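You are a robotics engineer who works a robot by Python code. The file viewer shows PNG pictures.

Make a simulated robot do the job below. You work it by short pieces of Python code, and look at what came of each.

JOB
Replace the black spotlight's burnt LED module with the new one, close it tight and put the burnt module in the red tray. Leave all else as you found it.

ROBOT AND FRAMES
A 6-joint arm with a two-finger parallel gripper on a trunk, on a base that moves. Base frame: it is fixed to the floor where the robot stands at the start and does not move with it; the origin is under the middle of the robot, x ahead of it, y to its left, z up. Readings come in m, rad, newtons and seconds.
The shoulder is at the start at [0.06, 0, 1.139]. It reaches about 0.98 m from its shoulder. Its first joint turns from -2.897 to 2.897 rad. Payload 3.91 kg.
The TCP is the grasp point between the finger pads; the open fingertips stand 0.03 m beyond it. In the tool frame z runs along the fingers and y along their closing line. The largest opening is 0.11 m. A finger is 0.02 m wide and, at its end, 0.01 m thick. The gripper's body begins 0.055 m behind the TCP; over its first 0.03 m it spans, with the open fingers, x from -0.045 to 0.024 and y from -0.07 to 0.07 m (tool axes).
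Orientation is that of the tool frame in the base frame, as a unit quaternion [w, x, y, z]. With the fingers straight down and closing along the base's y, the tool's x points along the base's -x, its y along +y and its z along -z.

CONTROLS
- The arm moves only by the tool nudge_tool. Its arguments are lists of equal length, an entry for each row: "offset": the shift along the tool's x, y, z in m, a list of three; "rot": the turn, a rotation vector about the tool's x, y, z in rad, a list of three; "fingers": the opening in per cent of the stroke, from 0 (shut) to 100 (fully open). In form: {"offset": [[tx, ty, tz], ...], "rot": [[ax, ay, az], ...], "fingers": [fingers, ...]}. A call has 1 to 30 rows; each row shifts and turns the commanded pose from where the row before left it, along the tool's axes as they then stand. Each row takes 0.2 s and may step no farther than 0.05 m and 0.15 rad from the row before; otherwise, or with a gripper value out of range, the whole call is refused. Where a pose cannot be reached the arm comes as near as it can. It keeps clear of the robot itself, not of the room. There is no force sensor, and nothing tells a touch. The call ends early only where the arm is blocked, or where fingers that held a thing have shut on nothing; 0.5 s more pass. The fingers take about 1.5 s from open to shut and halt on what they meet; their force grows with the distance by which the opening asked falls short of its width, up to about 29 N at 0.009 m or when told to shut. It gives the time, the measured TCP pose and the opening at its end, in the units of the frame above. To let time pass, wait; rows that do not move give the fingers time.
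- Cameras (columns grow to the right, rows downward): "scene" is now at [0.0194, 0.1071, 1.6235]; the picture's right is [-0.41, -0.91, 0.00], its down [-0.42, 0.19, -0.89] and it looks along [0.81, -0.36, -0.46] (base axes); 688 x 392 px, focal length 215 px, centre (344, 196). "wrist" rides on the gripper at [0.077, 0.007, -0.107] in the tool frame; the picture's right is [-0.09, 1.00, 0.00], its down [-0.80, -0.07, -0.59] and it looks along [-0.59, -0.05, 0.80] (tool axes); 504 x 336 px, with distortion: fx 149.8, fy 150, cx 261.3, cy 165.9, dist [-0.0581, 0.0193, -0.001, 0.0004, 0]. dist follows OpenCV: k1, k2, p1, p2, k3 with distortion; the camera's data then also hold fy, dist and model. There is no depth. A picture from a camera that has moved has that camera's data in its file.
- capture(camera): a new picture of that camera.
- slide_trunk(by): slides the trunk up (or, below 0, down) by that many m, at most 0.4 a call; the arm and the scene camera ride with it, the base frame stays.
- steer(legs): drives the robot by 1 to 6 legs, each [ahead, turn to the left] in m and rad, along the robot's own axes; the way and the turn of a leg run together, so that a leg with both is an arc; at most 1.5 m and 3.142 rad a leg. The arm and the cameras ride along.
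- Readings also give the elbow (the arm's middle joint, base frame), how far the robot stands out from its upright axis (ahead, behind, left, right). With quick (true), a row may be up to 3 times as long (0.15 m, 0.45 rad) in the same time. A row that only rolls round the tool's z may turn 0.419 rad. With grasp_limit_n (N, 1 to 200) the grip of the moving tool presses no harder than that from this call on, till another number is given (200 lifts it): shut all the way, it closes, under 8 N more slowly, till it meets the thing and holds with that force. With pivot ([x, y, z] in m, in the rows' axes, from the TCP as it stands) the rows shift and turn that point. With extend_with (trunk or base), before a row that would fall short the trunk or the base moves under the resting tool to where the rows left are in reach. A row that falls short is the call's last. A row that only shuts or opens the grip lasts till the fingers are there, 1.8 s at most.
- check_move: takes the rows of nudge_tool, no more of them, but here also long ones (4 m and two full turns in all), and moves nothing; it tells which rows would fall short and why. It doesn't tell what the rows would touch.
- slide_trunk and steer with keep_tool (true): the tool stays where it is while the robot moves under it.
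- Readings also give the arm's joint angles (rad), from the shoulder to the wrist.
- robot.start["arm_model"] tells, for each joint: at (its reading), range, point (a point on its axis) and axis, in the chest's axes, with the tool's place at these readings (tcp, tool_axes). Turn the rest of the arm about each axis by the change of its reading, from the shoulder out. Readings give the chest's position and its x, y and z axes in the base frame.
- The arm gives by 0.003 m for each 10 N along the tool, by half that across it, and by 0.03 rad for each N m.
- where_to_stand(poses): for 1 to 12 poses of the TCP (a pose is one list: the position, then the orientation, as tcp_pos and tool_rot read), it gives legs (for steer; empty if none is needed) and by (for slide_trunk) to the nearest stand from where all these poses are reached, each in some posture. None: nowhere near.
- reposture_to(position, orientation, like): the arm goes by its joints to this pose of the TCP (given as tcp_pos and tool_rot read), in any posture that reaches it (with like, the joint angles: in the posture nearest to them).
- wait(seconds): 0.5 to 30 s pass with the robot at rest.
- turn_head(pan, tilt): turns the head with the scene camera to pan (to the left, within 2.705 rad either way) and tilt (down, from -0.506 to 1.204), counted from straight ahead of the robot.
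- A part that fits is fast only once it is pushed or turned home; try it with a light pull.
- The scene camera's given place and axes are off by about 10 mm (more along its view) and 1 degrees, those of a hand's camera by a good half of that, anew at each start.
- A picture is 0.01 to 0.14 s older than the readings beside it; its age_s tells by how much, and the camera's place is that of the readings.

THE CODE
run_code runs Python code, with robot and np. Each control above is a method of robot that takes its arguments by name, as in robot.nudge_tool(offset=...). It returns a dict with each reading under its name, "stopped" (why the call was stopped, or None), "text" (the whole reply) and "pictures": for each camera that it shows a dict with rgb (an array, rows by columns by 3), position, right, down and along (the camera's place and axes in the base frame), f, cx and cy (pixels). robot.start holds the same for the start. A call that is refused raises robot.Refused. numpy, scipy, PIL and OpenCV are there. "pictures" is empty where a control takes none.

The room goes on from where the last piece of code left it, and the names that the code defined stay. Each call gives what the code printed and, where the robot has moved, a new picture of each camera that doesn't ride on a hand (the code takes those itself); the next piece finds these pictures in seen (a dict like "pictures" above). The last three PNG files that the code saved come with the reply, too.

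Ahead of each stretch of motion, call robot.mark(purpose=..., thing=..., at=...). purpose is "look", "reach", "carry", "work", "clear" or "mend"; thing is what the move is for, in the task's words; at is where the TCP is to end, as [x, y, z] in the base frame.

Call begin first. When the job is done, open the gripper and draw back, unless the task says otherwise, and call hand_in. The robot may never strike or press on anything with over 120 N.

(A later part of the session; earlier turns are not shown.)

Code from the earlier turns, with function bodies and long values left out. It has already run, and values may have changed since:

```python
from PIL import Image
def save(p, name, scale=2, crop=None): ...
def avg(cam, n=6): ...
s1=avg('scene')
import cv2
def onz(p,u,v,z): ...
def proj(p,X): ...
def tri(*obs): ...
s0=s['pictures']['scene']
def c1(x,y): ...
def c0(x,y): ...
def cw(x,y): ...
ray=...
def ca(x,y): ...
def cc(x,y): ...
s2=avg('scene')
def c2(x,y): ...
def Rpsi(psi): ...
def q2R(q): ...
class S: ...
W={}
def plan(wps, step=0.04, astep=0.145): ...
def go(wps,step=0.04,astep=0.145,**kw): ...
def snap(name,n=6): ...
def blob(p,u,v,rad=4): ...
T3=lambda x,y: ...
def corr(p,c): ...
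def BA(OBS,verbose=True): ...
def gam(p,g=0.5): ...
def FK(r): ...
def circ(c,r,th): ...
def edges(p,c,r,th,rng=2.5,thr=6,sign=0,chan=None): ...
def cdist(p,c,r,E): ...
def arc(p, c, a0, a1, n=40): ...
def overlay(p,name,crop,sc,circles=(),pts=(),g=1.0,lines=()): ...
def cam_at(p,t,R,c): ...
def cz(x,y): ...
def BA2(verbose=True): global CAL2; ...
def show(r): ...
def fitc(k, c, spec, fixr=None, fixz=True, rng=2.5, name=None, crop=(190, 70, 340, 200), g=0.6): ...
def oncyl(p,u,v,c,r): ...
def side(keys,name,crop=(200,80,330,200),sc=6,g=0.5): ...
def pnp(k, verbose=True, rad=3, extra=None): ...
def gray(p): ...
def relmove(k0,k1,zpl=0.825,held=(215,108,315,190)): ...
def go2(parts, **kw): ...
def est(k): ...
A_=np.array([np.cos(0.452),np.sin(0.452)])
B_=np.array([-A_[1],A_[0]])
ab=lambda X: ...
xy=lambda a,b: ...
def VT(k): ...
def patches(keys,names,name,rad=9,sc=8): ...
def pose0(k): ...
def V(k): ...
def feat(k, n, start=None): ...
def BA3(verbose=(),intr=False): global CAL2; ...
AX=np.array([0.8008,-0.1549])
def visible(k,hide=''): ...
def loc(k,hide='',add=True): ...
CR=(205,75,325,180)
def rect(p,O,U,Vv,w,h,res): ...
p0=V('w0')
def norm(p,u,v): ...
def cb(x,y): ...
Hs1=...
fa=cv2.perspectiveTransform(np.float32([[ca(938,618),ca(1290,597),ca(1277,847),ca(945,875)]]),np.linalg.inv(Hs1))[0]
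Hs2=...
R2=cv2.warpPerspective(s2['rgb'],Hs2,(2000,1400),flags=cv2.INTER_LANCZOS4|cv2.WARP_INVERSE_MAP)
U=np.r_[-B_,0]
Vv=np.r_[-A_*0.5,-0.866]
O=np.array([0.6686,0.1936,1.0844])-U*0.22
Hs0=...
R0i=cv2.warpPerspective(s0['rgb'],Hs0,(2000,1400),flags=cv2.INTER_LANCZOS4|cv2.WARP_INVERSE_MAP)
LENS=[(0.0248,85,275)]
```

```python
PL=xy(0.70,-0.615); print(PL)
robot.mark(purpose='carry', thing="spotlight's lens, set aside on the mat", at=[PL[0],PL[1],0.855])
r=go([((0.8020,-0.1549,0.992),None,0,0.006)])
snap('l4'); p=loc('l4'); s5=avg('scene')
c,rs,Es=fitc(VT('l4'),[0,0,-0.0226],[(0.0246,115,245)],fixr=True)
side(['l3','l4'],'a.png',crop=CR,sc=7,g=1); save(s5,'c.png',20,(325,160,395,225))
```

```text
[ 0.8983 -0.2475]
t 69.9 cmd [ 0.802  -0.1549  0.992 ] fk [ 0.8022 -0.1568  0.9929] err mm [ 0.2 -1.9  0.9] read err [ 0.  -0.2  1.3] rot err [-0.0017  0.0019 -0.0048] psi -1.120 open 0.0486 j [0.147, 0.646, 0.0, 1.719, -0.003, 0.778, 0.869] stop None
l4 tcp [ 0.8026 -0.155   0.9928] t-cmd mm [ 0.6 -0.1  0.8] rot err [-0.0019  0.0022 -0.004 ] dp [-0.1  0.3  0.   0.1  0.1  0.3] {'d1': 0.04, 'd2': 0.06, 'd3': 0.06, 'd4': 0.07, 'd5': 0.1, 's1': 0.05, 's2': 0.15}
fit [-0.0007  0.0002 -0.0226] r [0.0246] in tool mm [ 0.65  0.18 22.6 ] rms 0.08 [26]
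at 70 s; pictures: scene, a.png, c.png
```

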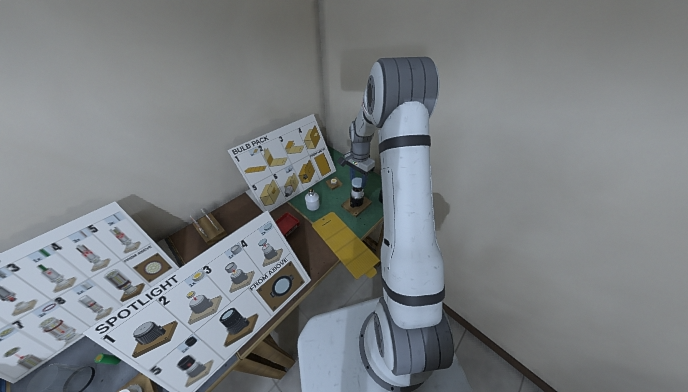

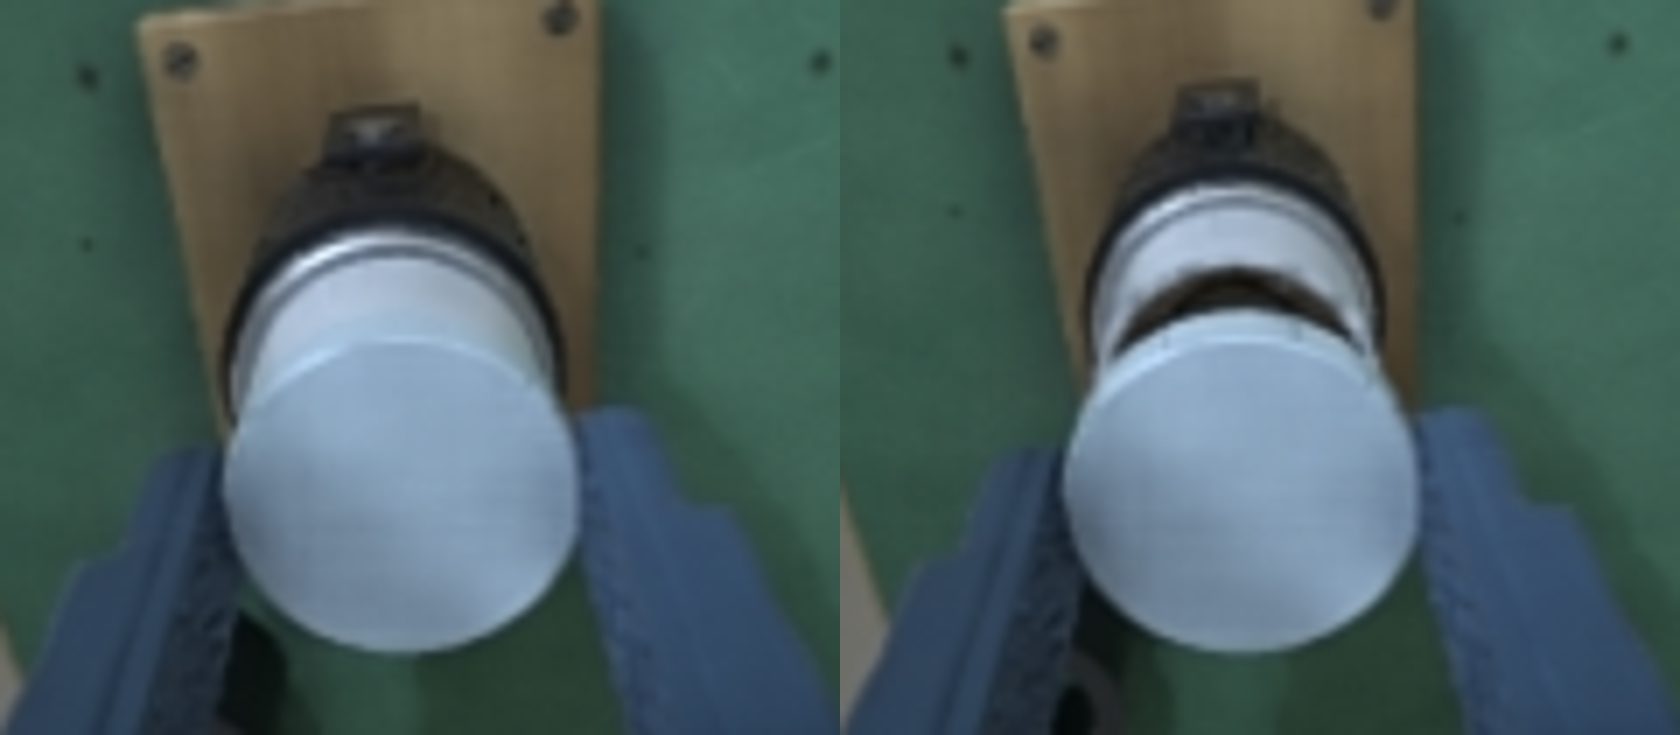

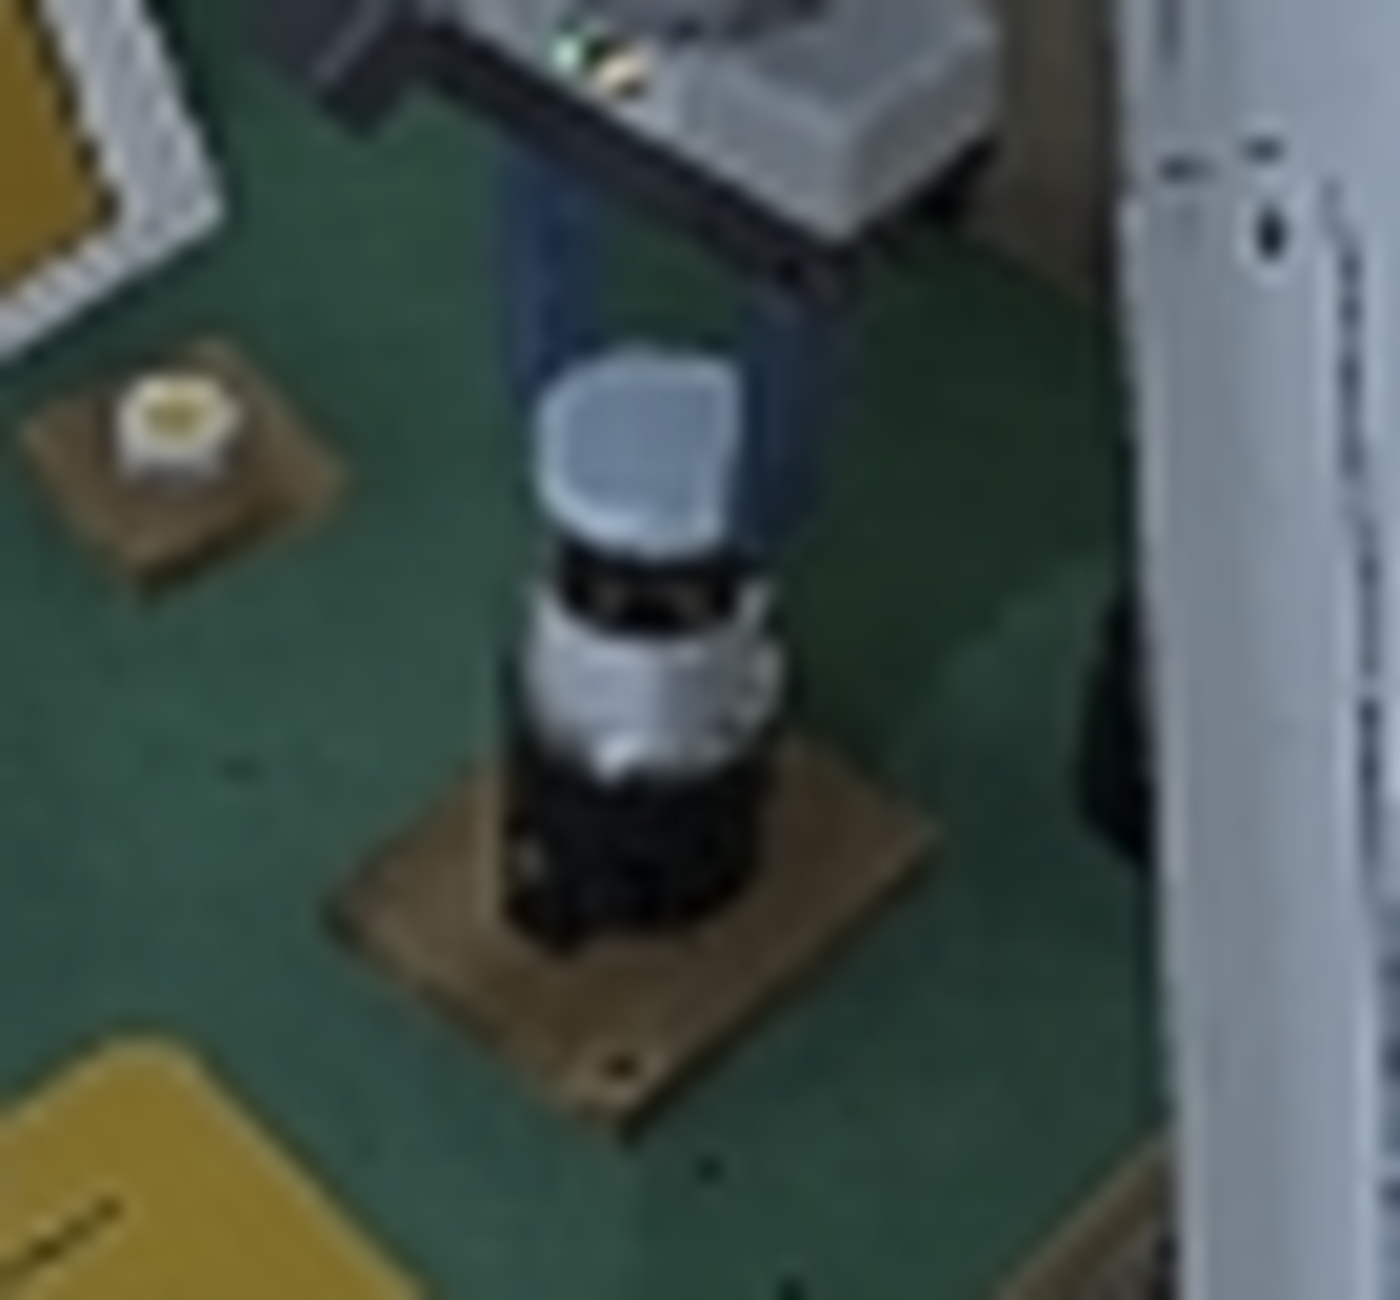

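```python
for z in (-0.029,-0.031,-0.033): fitc(VT('l4'),[-0.0007,0,z],[(0.0244,-35,35)],fixr=True,rng=1.5)
for z in (0.928,0.931,0.934): fitc('l4',[*AX,z],[(0.0215,-50,50)],rng=1.5)
PL=xy(0.735,-0.643); print(PL)
rows,_,_,_=plan([((PL[0],PL[1],0.853),None,0)]); print(robot.check_move(**rows)['text'])
r=go([((PL[0]-0.035,PL[1]+0.026,0.985),None,0,0.025),((PL[0],PL[1],0.94),None,0,0.025),((PL[0],PL[1],0.866),None,0,0.02)])
snap('l5'); p=loc('l5'); save(W['l5'],'a.png',3)
for z in (-0.029,-0.031,-0.033): fitc(VT('l5'),[-0.0007,0,z],[(0.0244,-60,60)],rng=1.5)
fitc(VT('l5'),[0,0,-0.0226],[(0.0246,115,245)],fixr=True)
```

```text
fit [-0.0022  0.0001 -0.029 ] r [0.0244] in tool mm [ 2.24  0.15 29.  ] rms 0.12 [14]
fit [-0.0016  0.0001 -0.031 ] r [0.0244] in tool mm [ 1.59  0.14 31.  ] rms 0.11 [14]
fit [-0.0009  0.0002 -0.033 ] r [0.0244] in tool mm [ 0.9   0.15 33.  ] rms 0.12 [14]
fit [ 0.802  -0.1556  0.928 ] r [0.0218] in tool mm [-0.25 -0.63 64.78] rms 0.10 [20]
fit [ 0.8015 -0.1544  0.931 ] r [0.0214] in tool mm [ 1.09 -0.5  61.77] rms 0.10 [20]
fit [ 0.8011 -0.1532  0.934 ] r [0.021] in tool mm [ 2.33 -0.41 58.77] rms 0.10 [20]
[ 0.942  -0.2574]
every row is in reach
t 73.0 cmd [ 0.942  -0.2574  0.866 ] fk [ 0.9404 -0.2603  0.8687] err mm [-1.7 -2.8  2.7] read err [-2.  -1.8  1.7] rot err [-0.0019  0.0021 -0.0043] psi -1.120 open 0.0486 j [0.237, 1.218, 0.0, 0.923, -0.003, 1.002, 0.778] stop None
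l5 tcp [ 0.9407 -0.2597  0.8679] t-cmd mm [-1.3 -2.3  1.9] rot err [-0.0025  0.0015 -0.0046] dp [0. 0. 0. 0. 0. 0.] {}
fit [-0.0025  0.0003 -0.029 ] r [0.0241] in tool mm [ 2.47  0.27 29.  ] rms 0.15 [24]
fit [-0.0014  0.0002 -0.031 ] r [0.0245] in tool mm [ 1.43  0.18 31.  ] rms 0.15 [24]
fit [-0.0004  0.0001 -0.033 ] r [0.0248] in tool mm [ 0.39  0.09 33.  ] rms 0.16 [24]
fit [-0.0006  0.0002 -0.0226] r [0.0246] in tool mm [ 0.63  0.25 22.6 ] rms 0.10 [26]
at 73 s; pictures: scene, a.png
```

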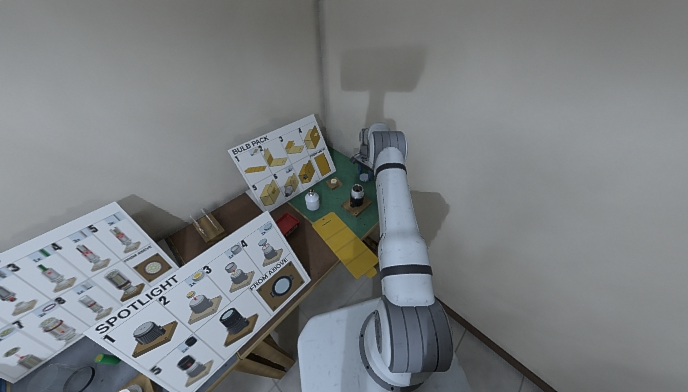

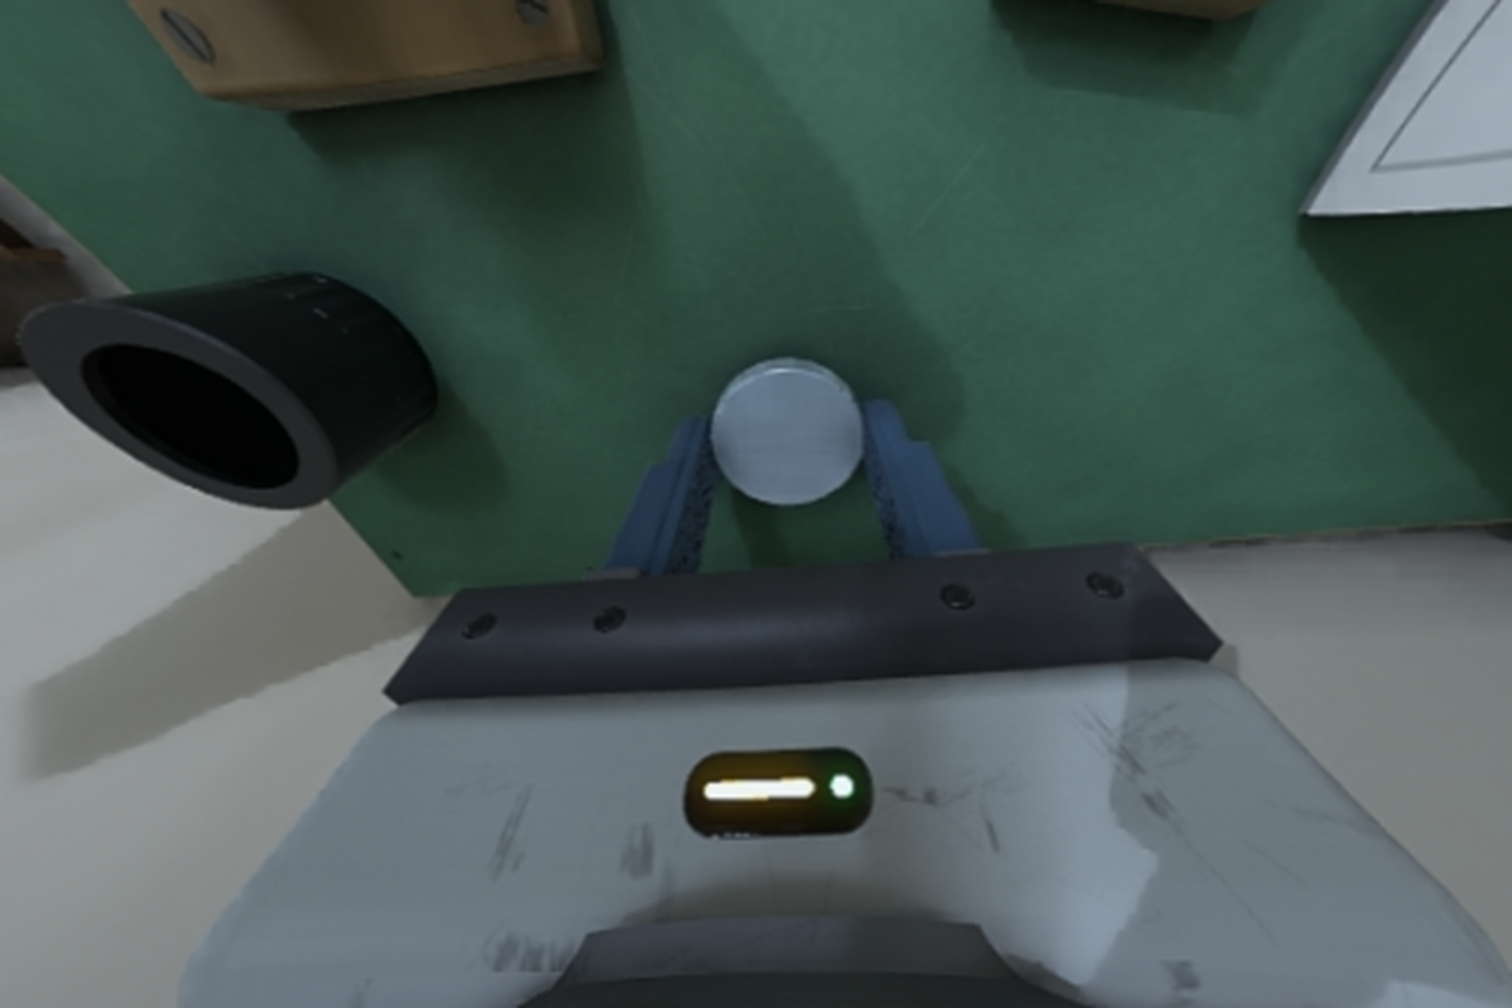

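```python
r=go([((PL[0],PL[1],0.8515),None,0,0.004)])
snap('l6'); est('l6'); print(r['chest position'],r['chest axes'][2],W['l5']['r']['chest axes'][2])
fitc(VT('l6'),[0,0,-0.0226],[(0.0246,115,245)],fixr=True)
save(W['l6'],'a.png',3)
```

```text
t 74.1 cmd [ 0.942  -0.2574  0.8515] fk [ 0.9409 -0.2591  0.8582] err mm [-1.2 -1.7  6.7] read err [-1.7 -1.4  6.4] rot err [-0.0014  0.0009 -0.0048] psi -1.120 open 0.0486 j [0.237, 1.241, 0.0, 0.911, -0.002, 0.991, 0.778] stop None
l6 fk [ 0.9409 -0.2591  0.8582] read [0.9403, -0.2588, 0.8579] cam [ 0.9405 -0.2595  0.8567] mean [ 0.9406 -0.2592  0.8576]
[0.2039, -0.0064, 1.1401] [-0.0008, 0.0003, 1.0] [0.0001, 0.0, 1.0]
fit [-0.0006  0.0001 -0.0226] r [0.0246] in tool mm [ 0.63  0.11 22.6 ] rms 0.09 [26]
at 74 s; pictures: scene, a.png
```

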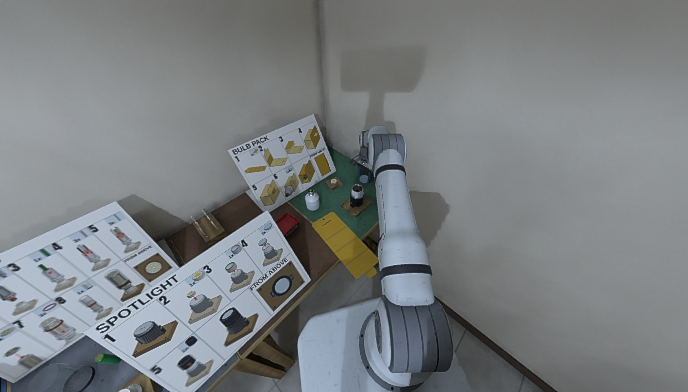

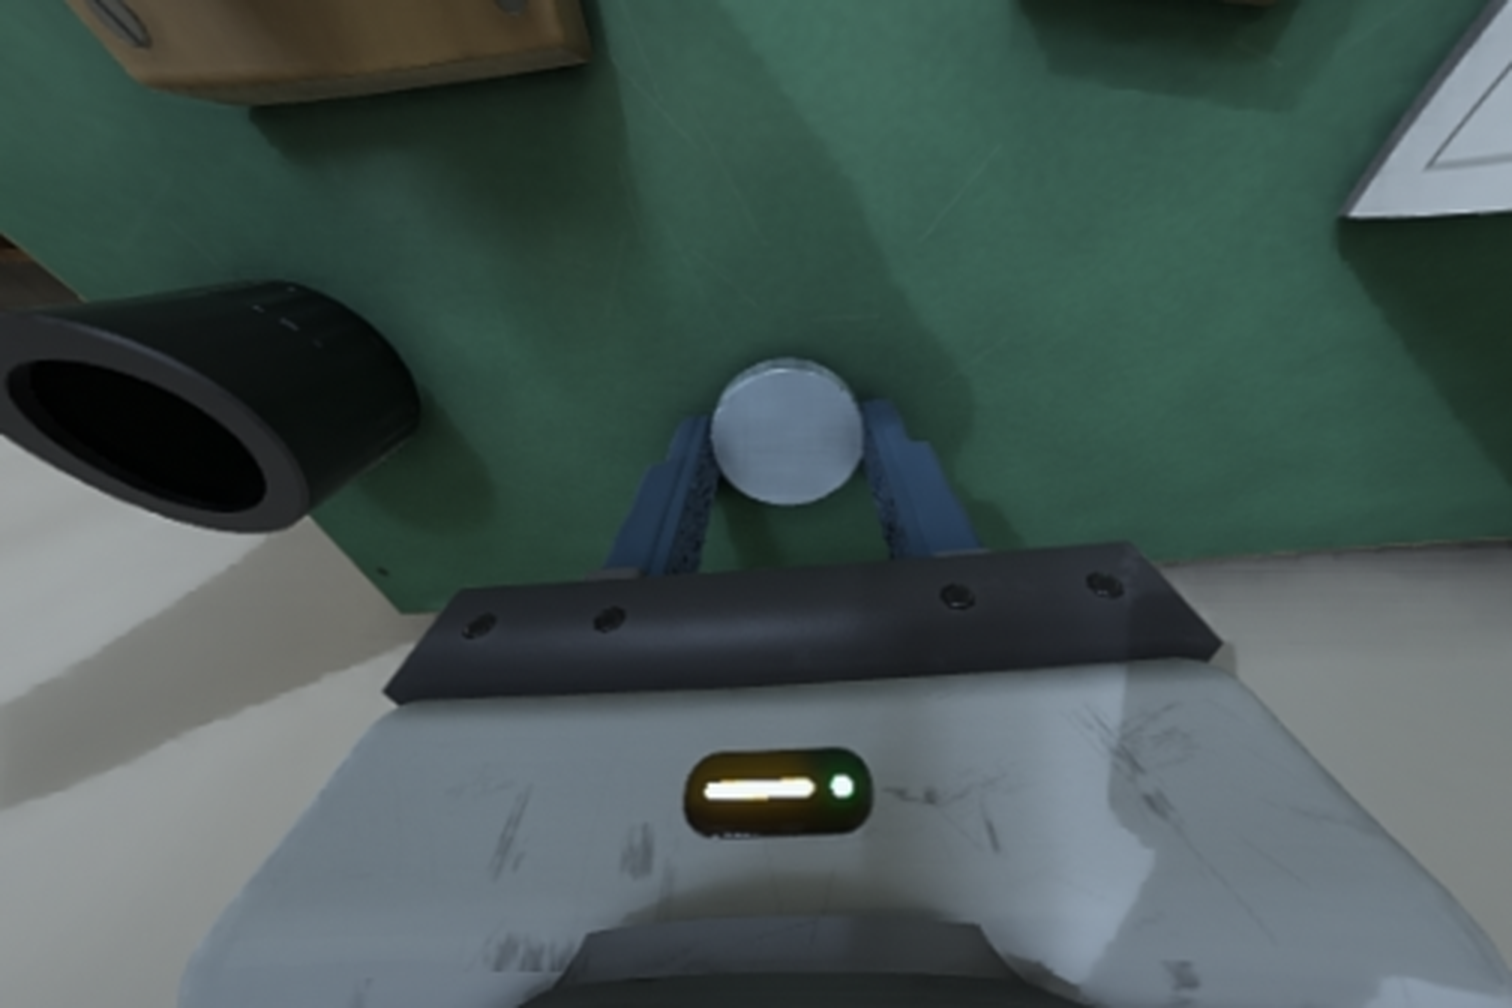

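```python
robot.mark(purpose='clear', thing="spotlight's lens", at=[PL[0],PL[1],0.92])
r=go([((PL[0],PL[1],0.8548),None,0),(None,None,57),((PL[0],PL[1],0.92),None,57,0.022)])
snap('l7'); est('l7')
LC,_,_=fitc('l7',[0.9406,-0.2588,0.835],[(0.0246,85,275)])
robot.mark(purpose='reach', thing="spotlight's reflector", at=[AX[0],AX[1],0.942])
r=go([((PL[0]-0.04,PL[1]+0.03,0.975),None,57,0.035),((0.8010,-0.1548,0.975),None,57,0.03)])
snap('r1'); p=loc('r1')
save(W['r1'],'a.png',3); save(W['r1'],'b.png',12,CR)
```

```text
t 75.8 cmd [ 0.942  -0.2574  0.92  ] fk [ 0.9397 -0.2596  0.9208] err mm [-2.3 -2.2  0.8] read err [-1.5 -1.   0.9] rot err [-0.0015  0.0011 -0.0049] psi -1.120 open 0.063 j [0.237, 1.133, 0.0, 0.951, -0.002, 1.058, 0.778] stop None
l7 fk [ 0.9397 -0.2596  0.9208] read [0.9405, -0.2584, 0.9209] cam [ 0.9393 -0.2587  0.9196] mean [ 0.9398 -0.2589  0.9204]
fit [ 0.94  -0.259  0.835] r [0.0248] in tool mm [-0.02  0.23 85.41] rms 0.09 [38]
t 77.8 cmd [ 0.801  -0.1548  0.975 ] fk [ 0.8021 -0.1566  0.9769] err mm [ 1.1 -1.8  1.9] read err [ 2.3 -1.8  1.7] rot err [-0.0018  0.001  -0.0047] psi -1.120 open 0.063 j [0.147, 0.672, 0.0, 1.726, -0.003, 0.744, 0.869] stop None
r1 tcp [ 0.8026 -0.156   0.9764] t-cmd mm [ 1.6 -1.2  1.4] rot err [-0.0022  0.0002 -0.0034] dp [-0.2  0.  -0.5 -0.1  0.1  0.6] {'d1': 0.05, 'd2': 0.04, 'd3': 0.02, 'd4': 0.1, 'd5': 0.04, 's1': 0.05, 's2': 0.35}
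at 78 s; pictures: scene, a.png, b.png
```

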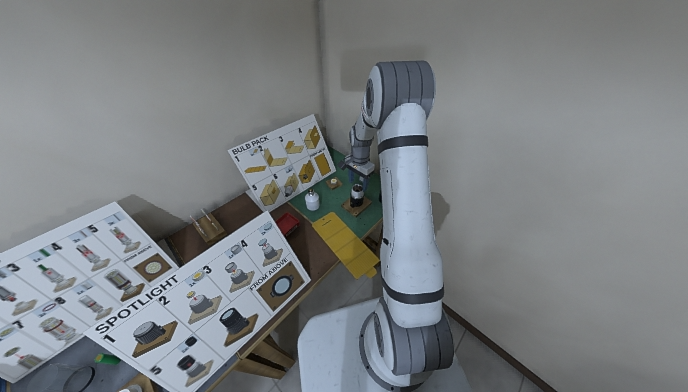

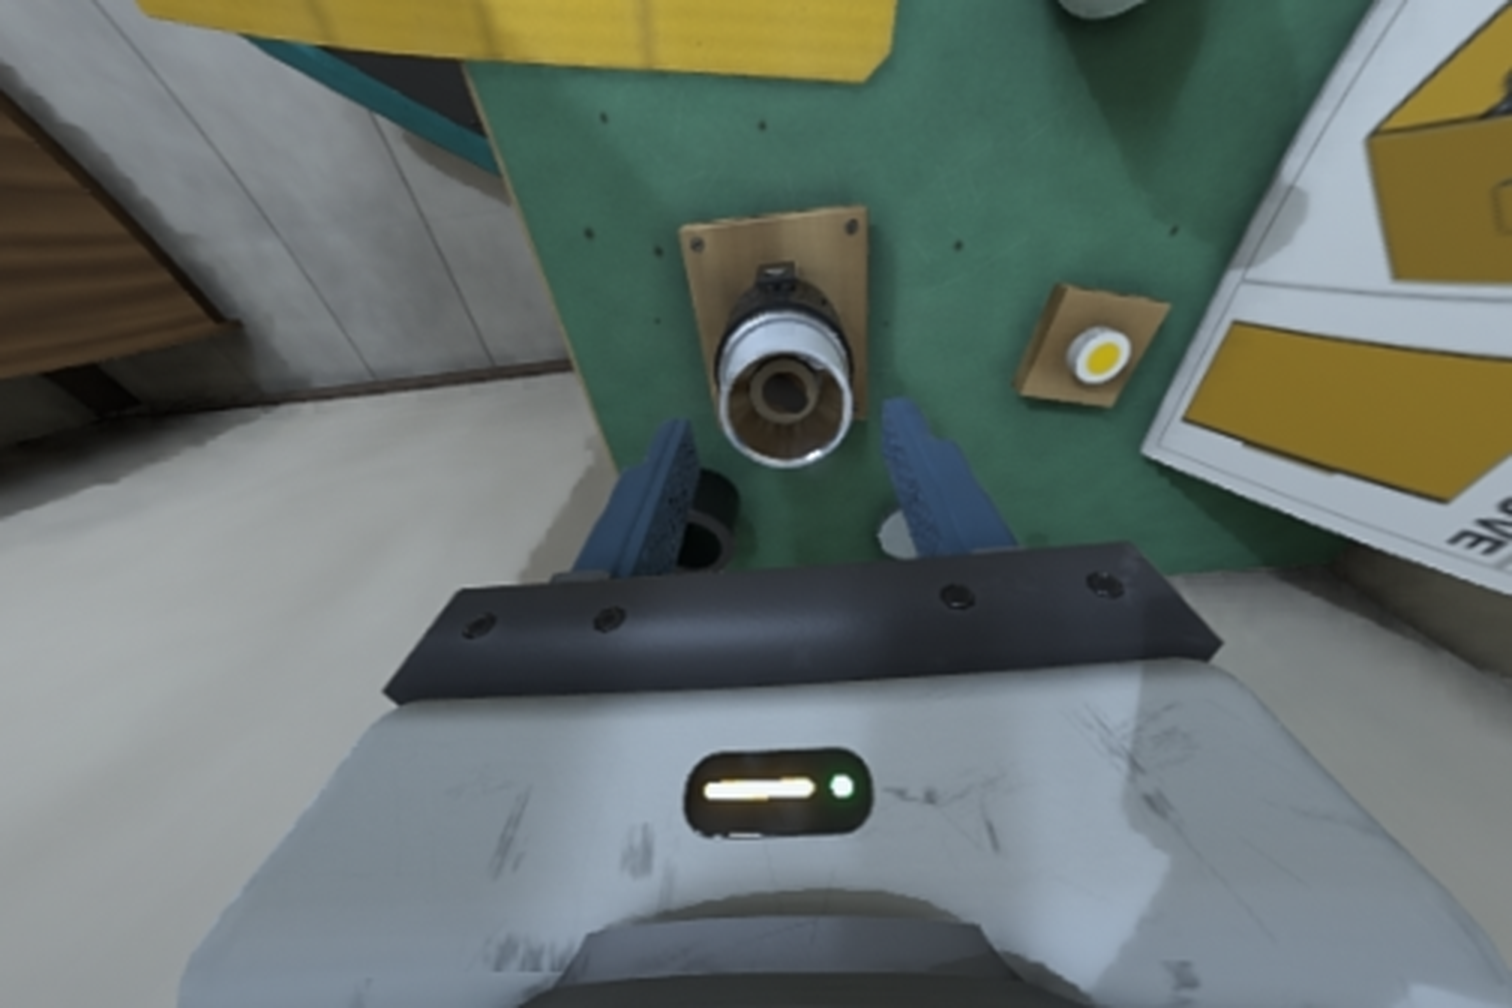

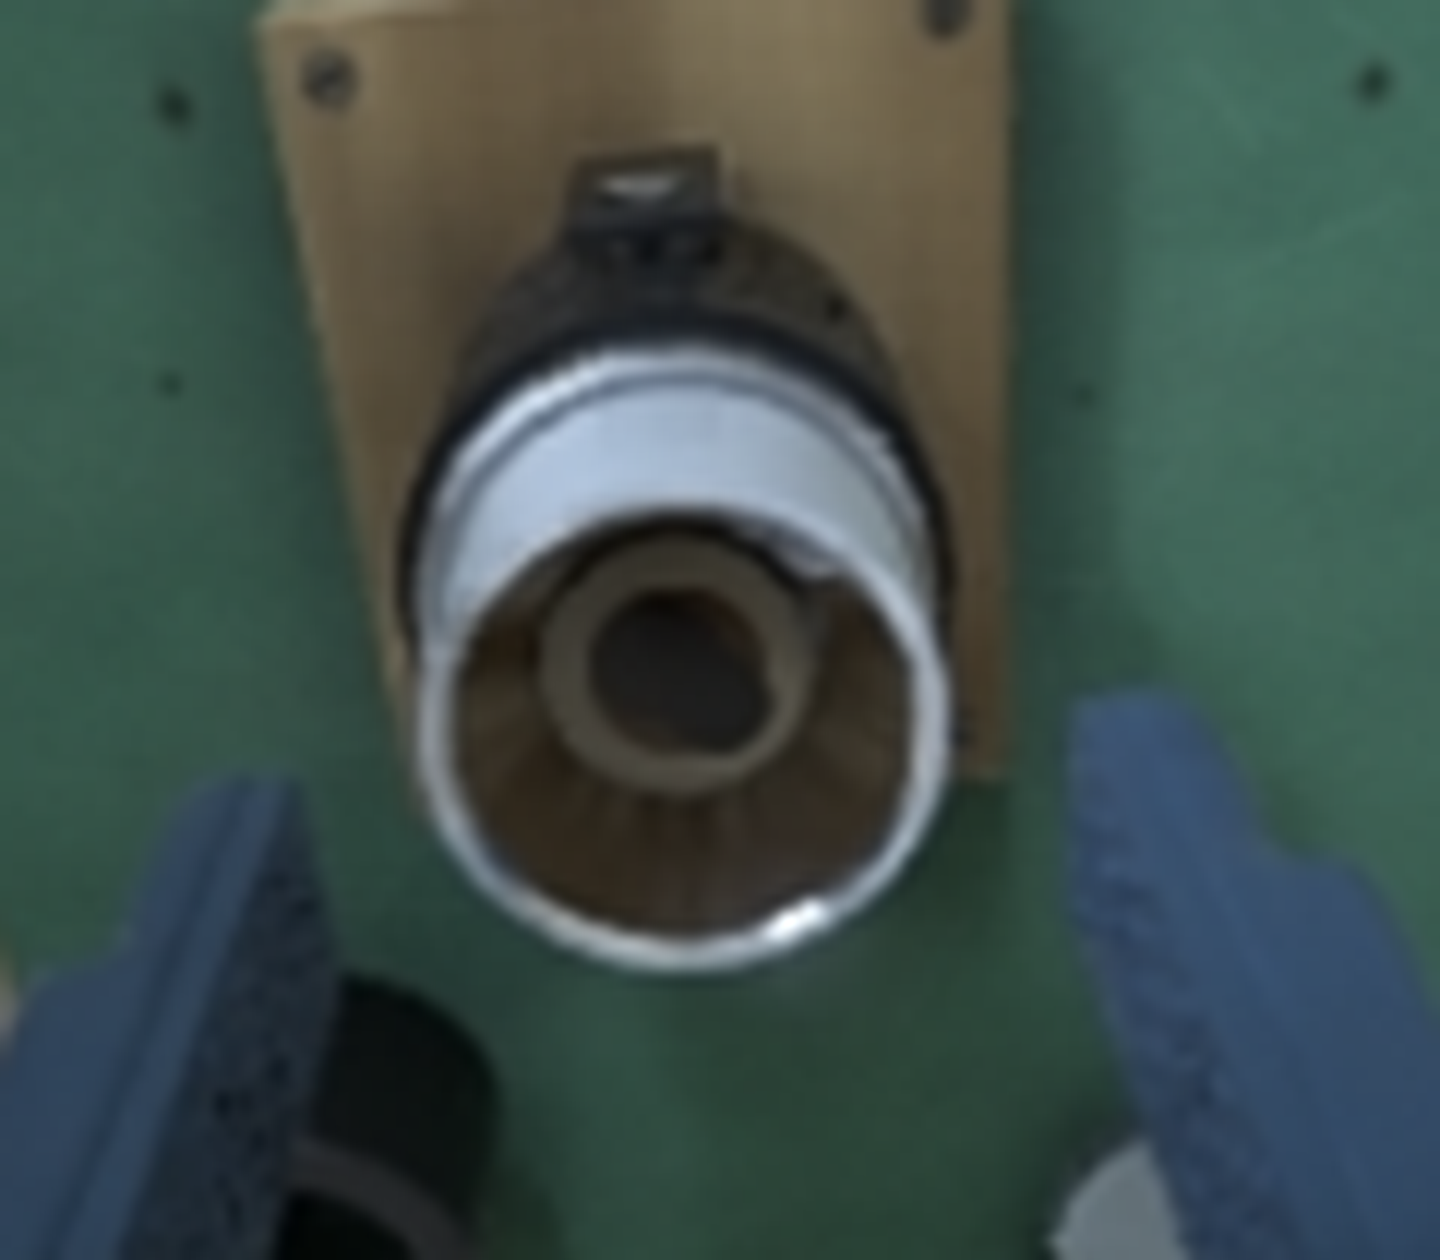

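```python
for z in (0.929,0.930,0.931): c,rs,Es=fitc('r1',[*AX,z],[(0.0240,90,270),(0.0212,-150,150)],rng=1.5)
for z in (0.912,0.914,0.916): fitc('r1',[*AX,z],[(0.014,-180,175)],rng=1.5)
c,rs,Es=fitc('r1',[*AX,0.930],[(0.0240,90,270),(0.0212,-150,150)],rng=1.5)
d=c[:2]-V('r1')['t'][:2]; print(d)
r=go([((S.p[0]+0.5*d[0],S.p[1]+0.8*d[1],0.9405),None,57,0.012)])
snap('r2'); p=loc('r2')
c,rs,Es=fitc('r2',[*AX,0.930],[(0.0240,90,270),(0.0212,-150,150)],rng=1.5,name='a.png',crop=(205,85,325,195),g=1)
fitc('r2',[*AX,0.914],[(0.014,-180,175)],rng=1.5)
```

```text
fit [ 0.8019 -0.1556  0.929 ] r [0.0246 0.0217] in tool mm [ 0.78 -0.38 47.39] rms 0.28 [36, 60]
fit [ 0.8018 -0.1551  0.93  ] r [0.0245 0.0215] in tool mm [ 1.25 -0.34 46.39] rms 0.28 [36, 60]
fit [ 0.8016 -0.1547  0.931 ] r [0.0243 0.0214] in tool mm [ 1.73 -0.31 45.39] rms 0.28 [36, 60]
fit [ 0.8009 -0.1545  0.912 ] r [0.0147] in tool mm [ 2.22 -0.86 64.39] rms 0.54 [63]
fit [ 0.8012 -0.1555  0.914 ] r [0.0132] in tool mm [ 1.2  -1.01 62.39] rms 0.18 [56]
fit [ 0.8009 -0.1547  0.916 ] r [0.0131] in tool mm [ 2.08 -0.93 60.39] rms 0.19 [56]
fit [ 0.8018 -0.1551  0.93  ] r [0.0245 0.0215] in tool mm [ 1.25 -0.34 46.39] rms 0.28 [36, 60]
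[-0.0009  0.0009]
t 78.8 cmd [ 0.8006 -0.1541  0.9405] fk [ 0.8003 -0.1549  0.9413] err mm [-0.3 -0.8  0.8] read err [1.3 0.4 1.5] rot err [-0.001   0.0036 -0.0046] psi -1.120 open 0.063 j [0.145, 0.731, 0.0, 1.737, -0.003, 0.677, 0.871] stop None
r2 tcp [ 0.8012 -0.1539  0.9409] t-cmd mm [0.6 0.2 0.4] rot err [-0.0017  0.003  -0.0039] dp [-0.2  0.3 -0.4 -0.   0.1  0.7] {'d1': 0.04, 'd2': 0.08, 'd3': 0.01, 'd4': 0.09, 'd5': 0.07, 's1': 0.15, 's2': 0.3}
fit [ 0.8017 -0.155   0.93  ] r [0.0245 0.0215] in tool mm [-1.12  0.03 10.9 ] rms 0.38 [36, 60]
fit [ 0.801  -0.1552  0.914 ] r [0.0136] in tool mm [-1.04 -0.6  26.91] rms 0.42 [66]
at 79 s; pictures: scene, a.png
```

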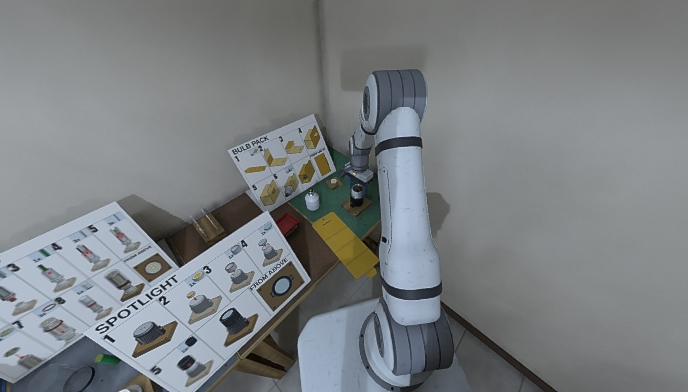

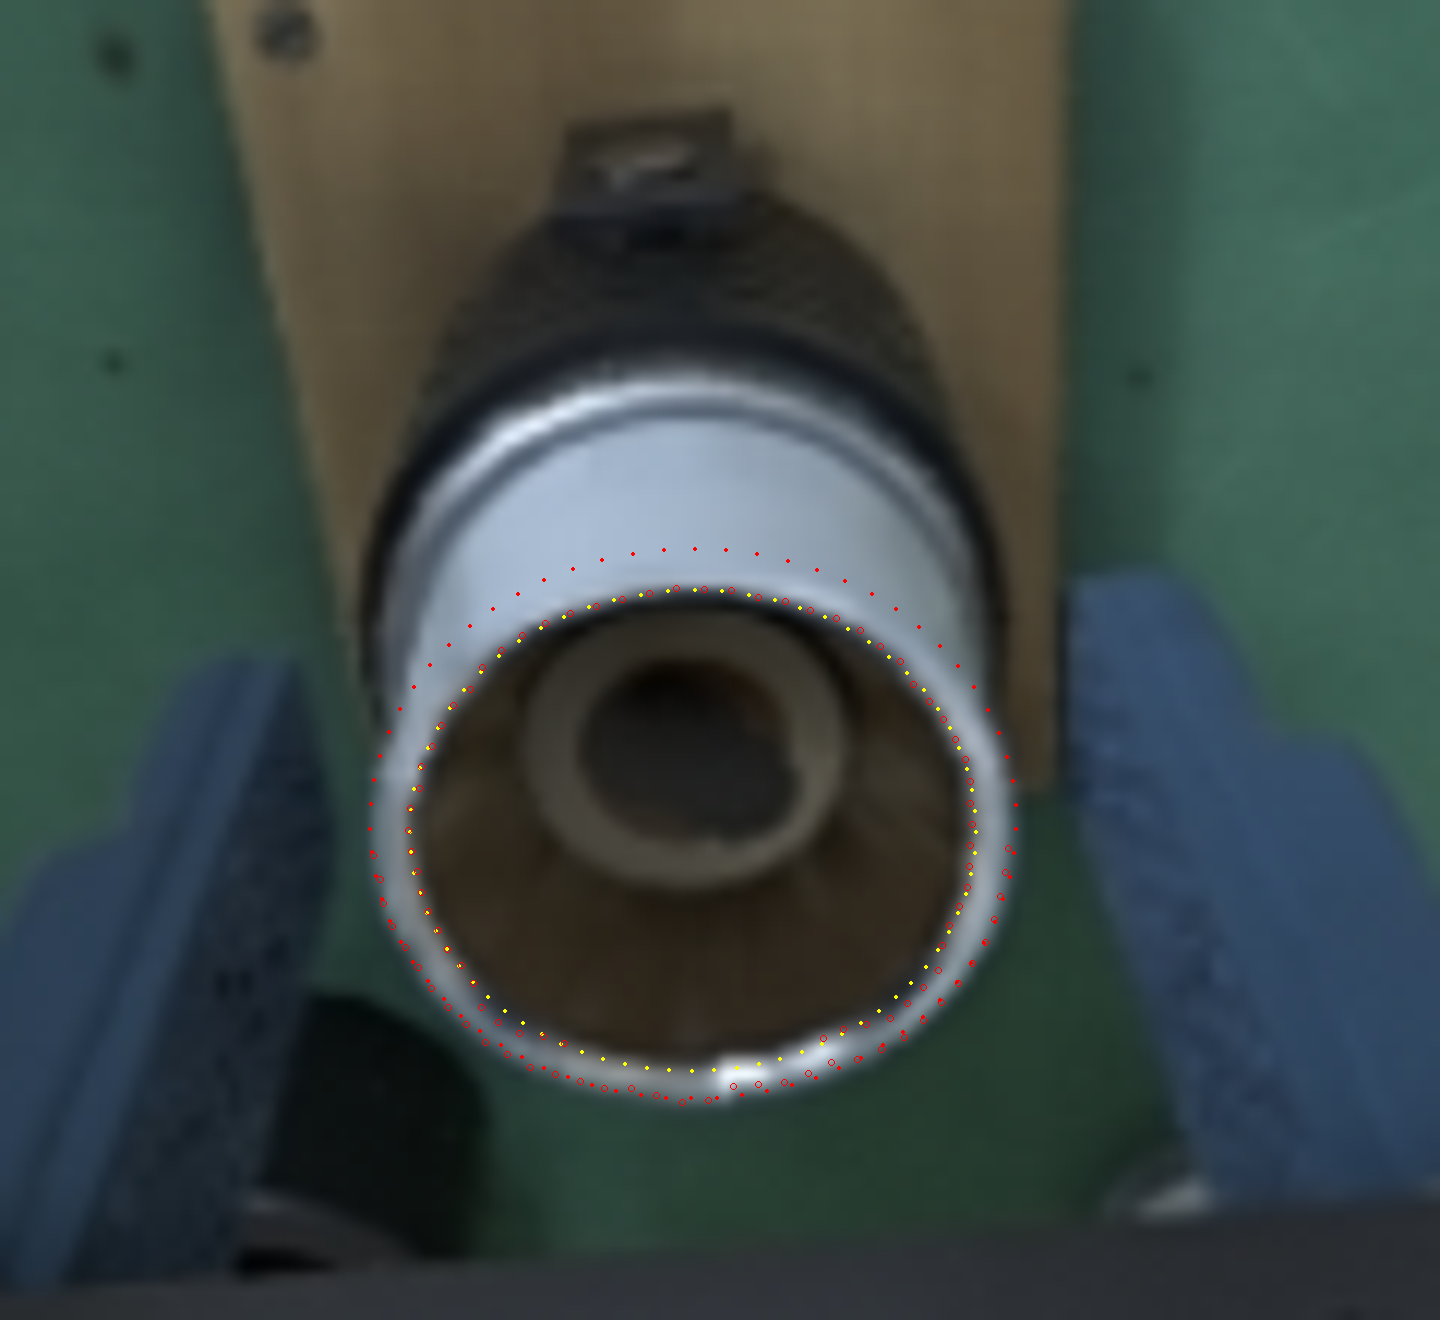

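```python
r=go([(None,None,0)],grasp_limit_n=16)
snap('r3'); p=loc('r3')
REF=[(0.0215,-130,130)]
fitc('r3',[*AX,0.930],REF,rng=1.5)
PR=xy(0.682,-0.588); print(PR)
robot.mark(purpose='carry', thing="spotlight's reflector, set aside on the mat", at=[PR[0],PR[1],0.857])
r=go([((S.p[0],S.p[1],0.972),None,0,0.006)])
snap('r4'); p=loc('r4'); s6=avg('scene')
fitc(VT('r4'),[0.001,0,-0.0109],REF,rng=1.5)
side(['r3','r4'],'a.png',crop=CR,sc=7,g=1); save(s6,'c.png',20,(325,160,395,225))
```

```text
t 80.0 cmd [ 0.8006 -0.1541  0.9405] fk [ 0.8008 -0.155   0.9417] err mm [ 0.2 -0.9  1.2] read err [1.6 0.3 2. ] rot err [-0.001   0.0037 -0.0046] psi -1.120 open 0.0474 j [0.145, 0.731, 0.0, 1.735, -0.003, 0.679, 0.871] stop None
r3 tcp [ 0.8014 -0.1541  0.9414] t-cmd mm [ 0.8 -0.   0.9] rot err [-0.0017  0.0034 -0.0038] dp [-0.4  0.2 -0.4 -0.   0.2  0.7] {'d1': 0.04, 'd2': 0.05, 'd3': 0.04, 'd4': 0.07, 'd5': 0.13, 's1': 0.2, 's2': 0.24}
fit [ 0.8019 -0.1547  0.93  ] r [0.0214] in tool mm [-0.7   0.26 11.38] rms 0.25 [49]
[ 0.8703 -0.2311]
t 81.5 cmd [ 0.8006 -0.1541  0.972 ] fk [ 0.8008 -0.1551  0.974 ] err mm [ 0.2 -1.   2. ] read err [-0.2  0.2  1. ] rot err [-0.0016  0.0017 -0.0047] psi -1.120 open 0.0474 j [0.145, 0.675, 0.0, 1.731, -0.003, 0.737, 0.871] stop None
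r4 tcp [ 0.8009 -0.1539  0.9731] t-cmd mm [0.3 0.2 1.1] rot err [-0.0014  0.0018 -0.0031] dp [ 0.   0.3 -0.6  0.   0.1  0.1] {'d1': 0.11, 'd2': 0.07, 'd3': 0.03, 'd4': 0.07, 'd5': 0.04, 's1': 0.11, 's2': 0.06}
fit [ 0.0005  0.0004 -0.0109] r [0.0214] in tool mm [-0.53  0.38 10.9 ] rms 0.36 [50]
at 82 s; pictures: scene, a.png, c.png
```

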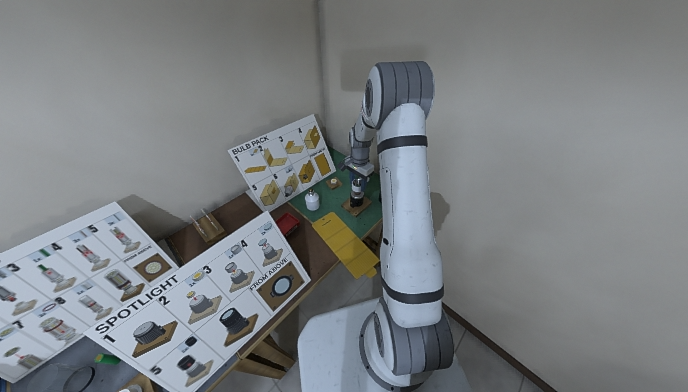

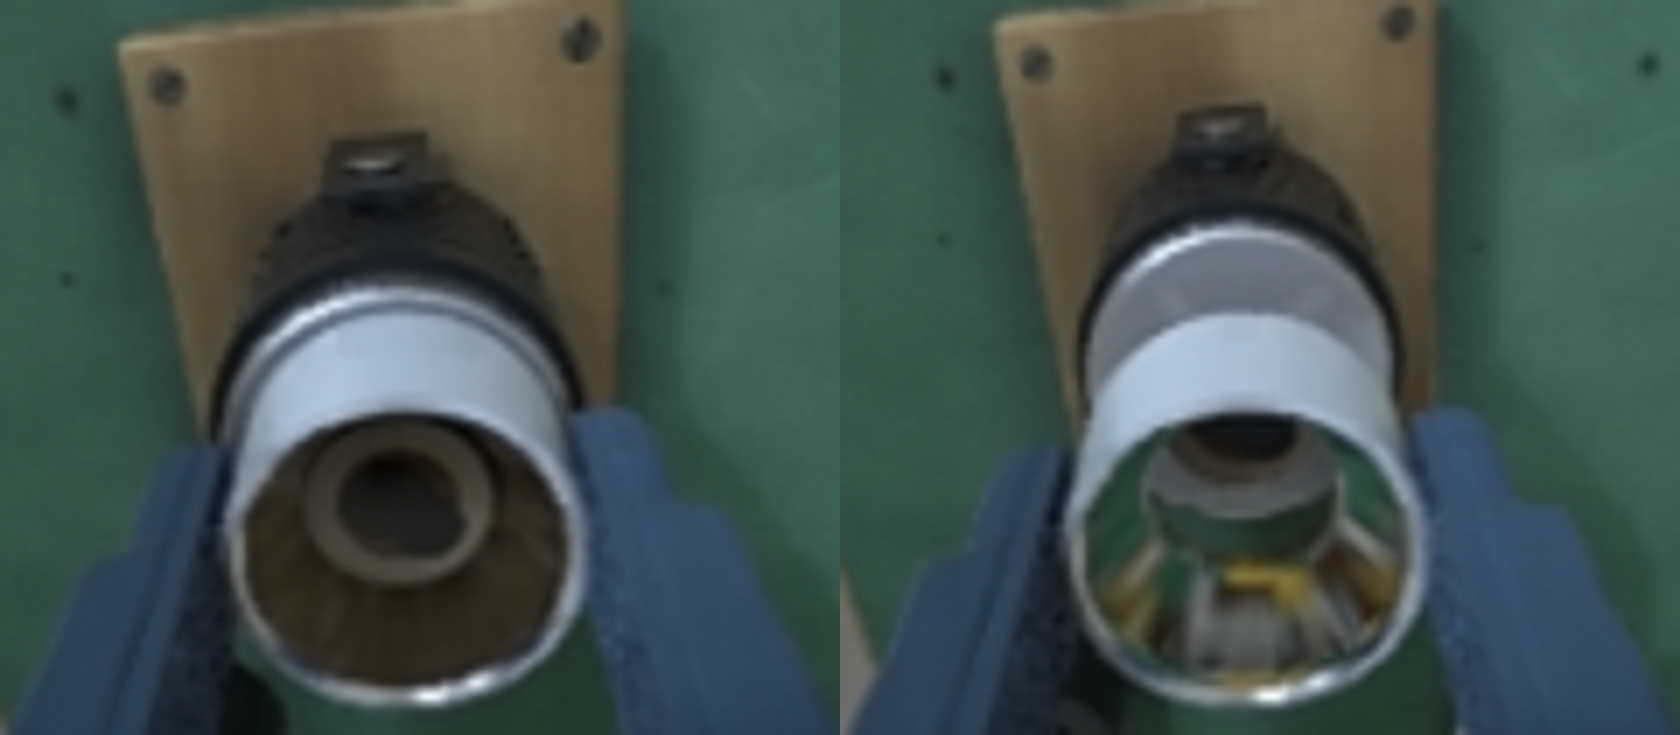

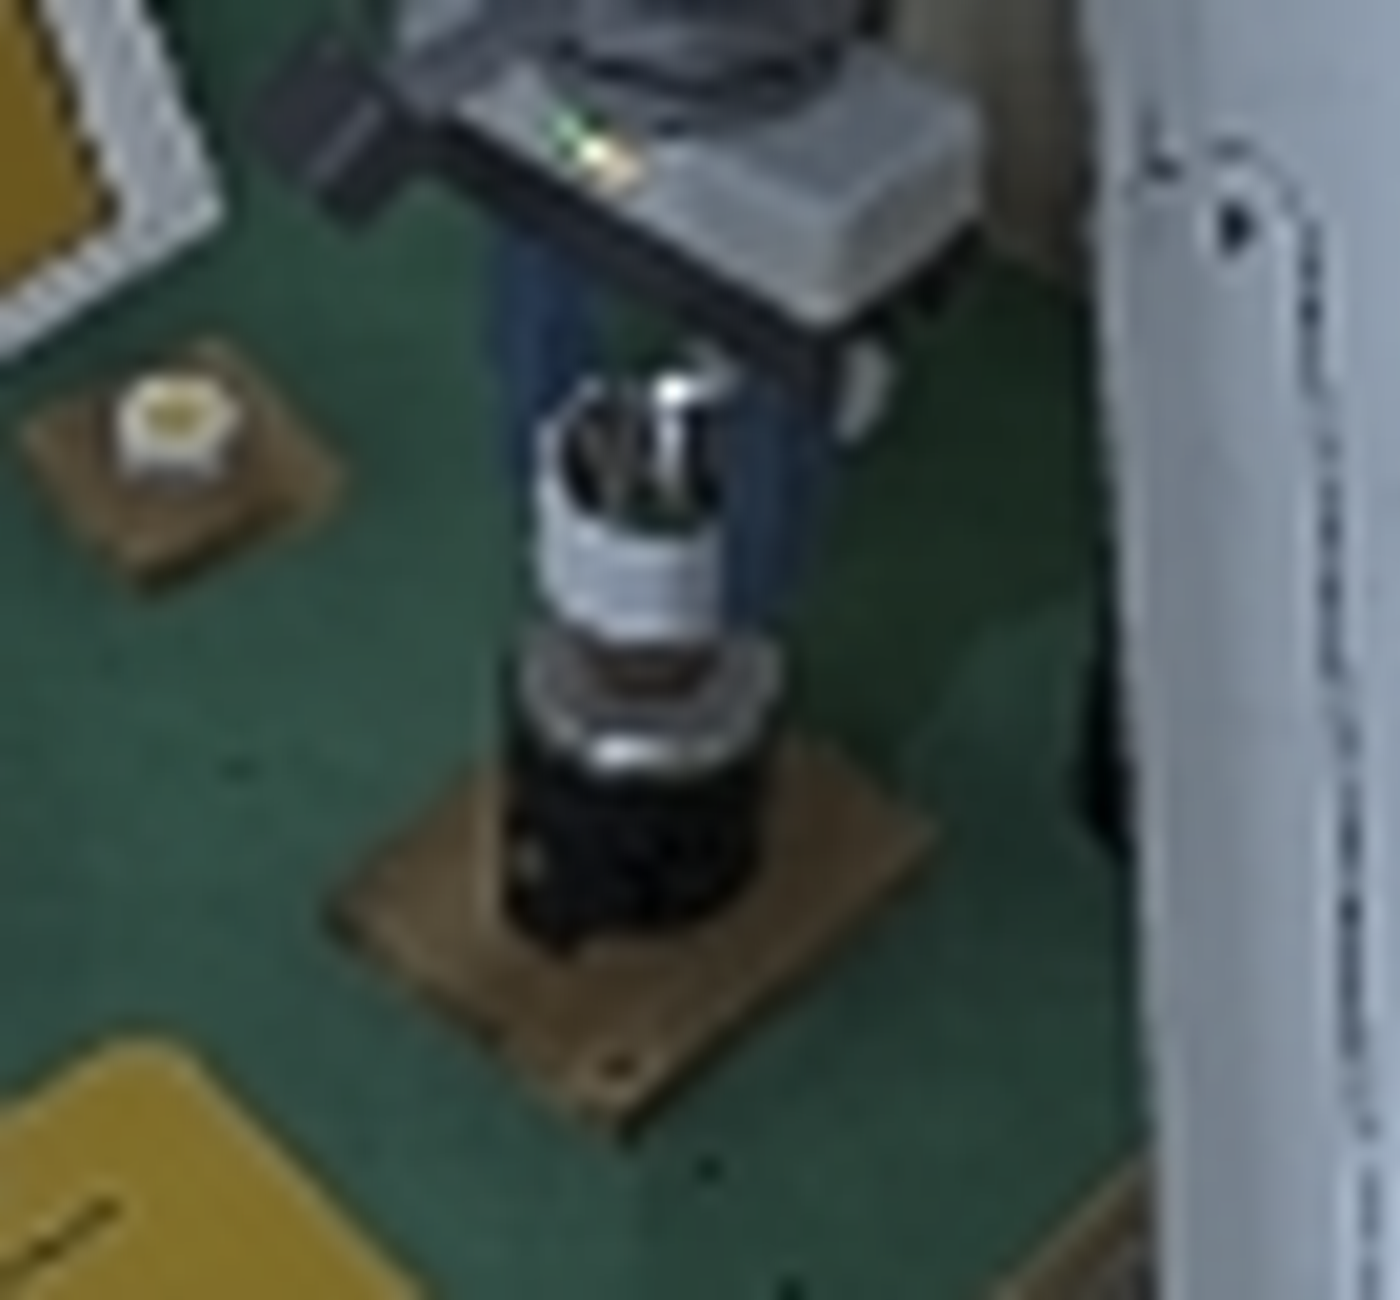

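```python
for z in (0.902,0.904,0.906): fitc('r4',[*AX,z],[(0.027,155,205),(0.027,60,80),(0.027,-80,-60)],rng=1.5,fixr=True)
for z in (-0.035,-0.037,-0.039): fitc(VT('r4'),[0.0007,0,z],[(0.024,-55,55)],rng=1.5,fixr=True)
r=go([((PR[0]-0.012,PR[1]+0.013,0.968),None,0,0.022),((PR[0],PR[1],0.94),None,0,0.022),((PR[0],PR[1],0.87),None,0,0.02),((PR[0],PR[1],0.8555),None,0,0.004)])
snap('r5'); p=loc('r5'); print(r['chest position'],r['chest axes'][2]); save(W['r5'],'a.png',3)
```

```text
fit [ 0.8009 -0.1549  0.902 ] r [0.027 0.027 0.027] in tool mm [-0.91 -0.29 71.06] rms 0.20 [10, 8, 8]
fit [ 0.8006 -0.1542  0.904 ] r [0.027 0.027 0.027] in tool mm [-0.18 -0.25 69.06] rms 0.20 [10, 8, 8]
fit [ 0.8003 -0.1535  0.906 ] r [0.027 0.027 0.027] in tool mm [ 0.64 -0.19 67.06] rms 0.20 [10, 8, 8]
fit [-0.0001  0.0003 -0.035 ] r [0.024] in tool mm [ 0.13  0.26 35.  ] rms 0.20 [21]
fit [ 0.0005  0.0002 -0.037 ] r [0.024] in tool mm [-0.52  0.2  37.  ] rms 0.16 [21]
fit [ 0.0012  0.0001 -0.039 ] r [0.024] in tool mm [-1.17  0.12 39.  ] rms 0.14 [21]
t 84.6 cmd [ 0.8703 -0.2311  0.8555] fk [ 0.8696 -0.2322  0.8589] err mm [-0.8 -1.1  3.4] read err [ 0.1 -0.5  2.7] rot err [-0.0016  0.0017 -0.0047] psi -1.120 open 0.0474 j [0.234, 1.042, 0.0, 1.349, -0.003, 0.752, 0.782] stop None
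r5 tcp [ 0.869 -0.231  0.858] t-cmd mm [-1.3  0.1  2.5] rot err [-0.0021  0.0027 -0.0038] dp [-1.4  0.9 -0.2  0.   0.   0.1] {'s3': 0.1}
[0.2038, -0.0073, 1.1392] [-0.0002, 0.0001, 1.0]
at 85 s; pictures: scene, a.png
```

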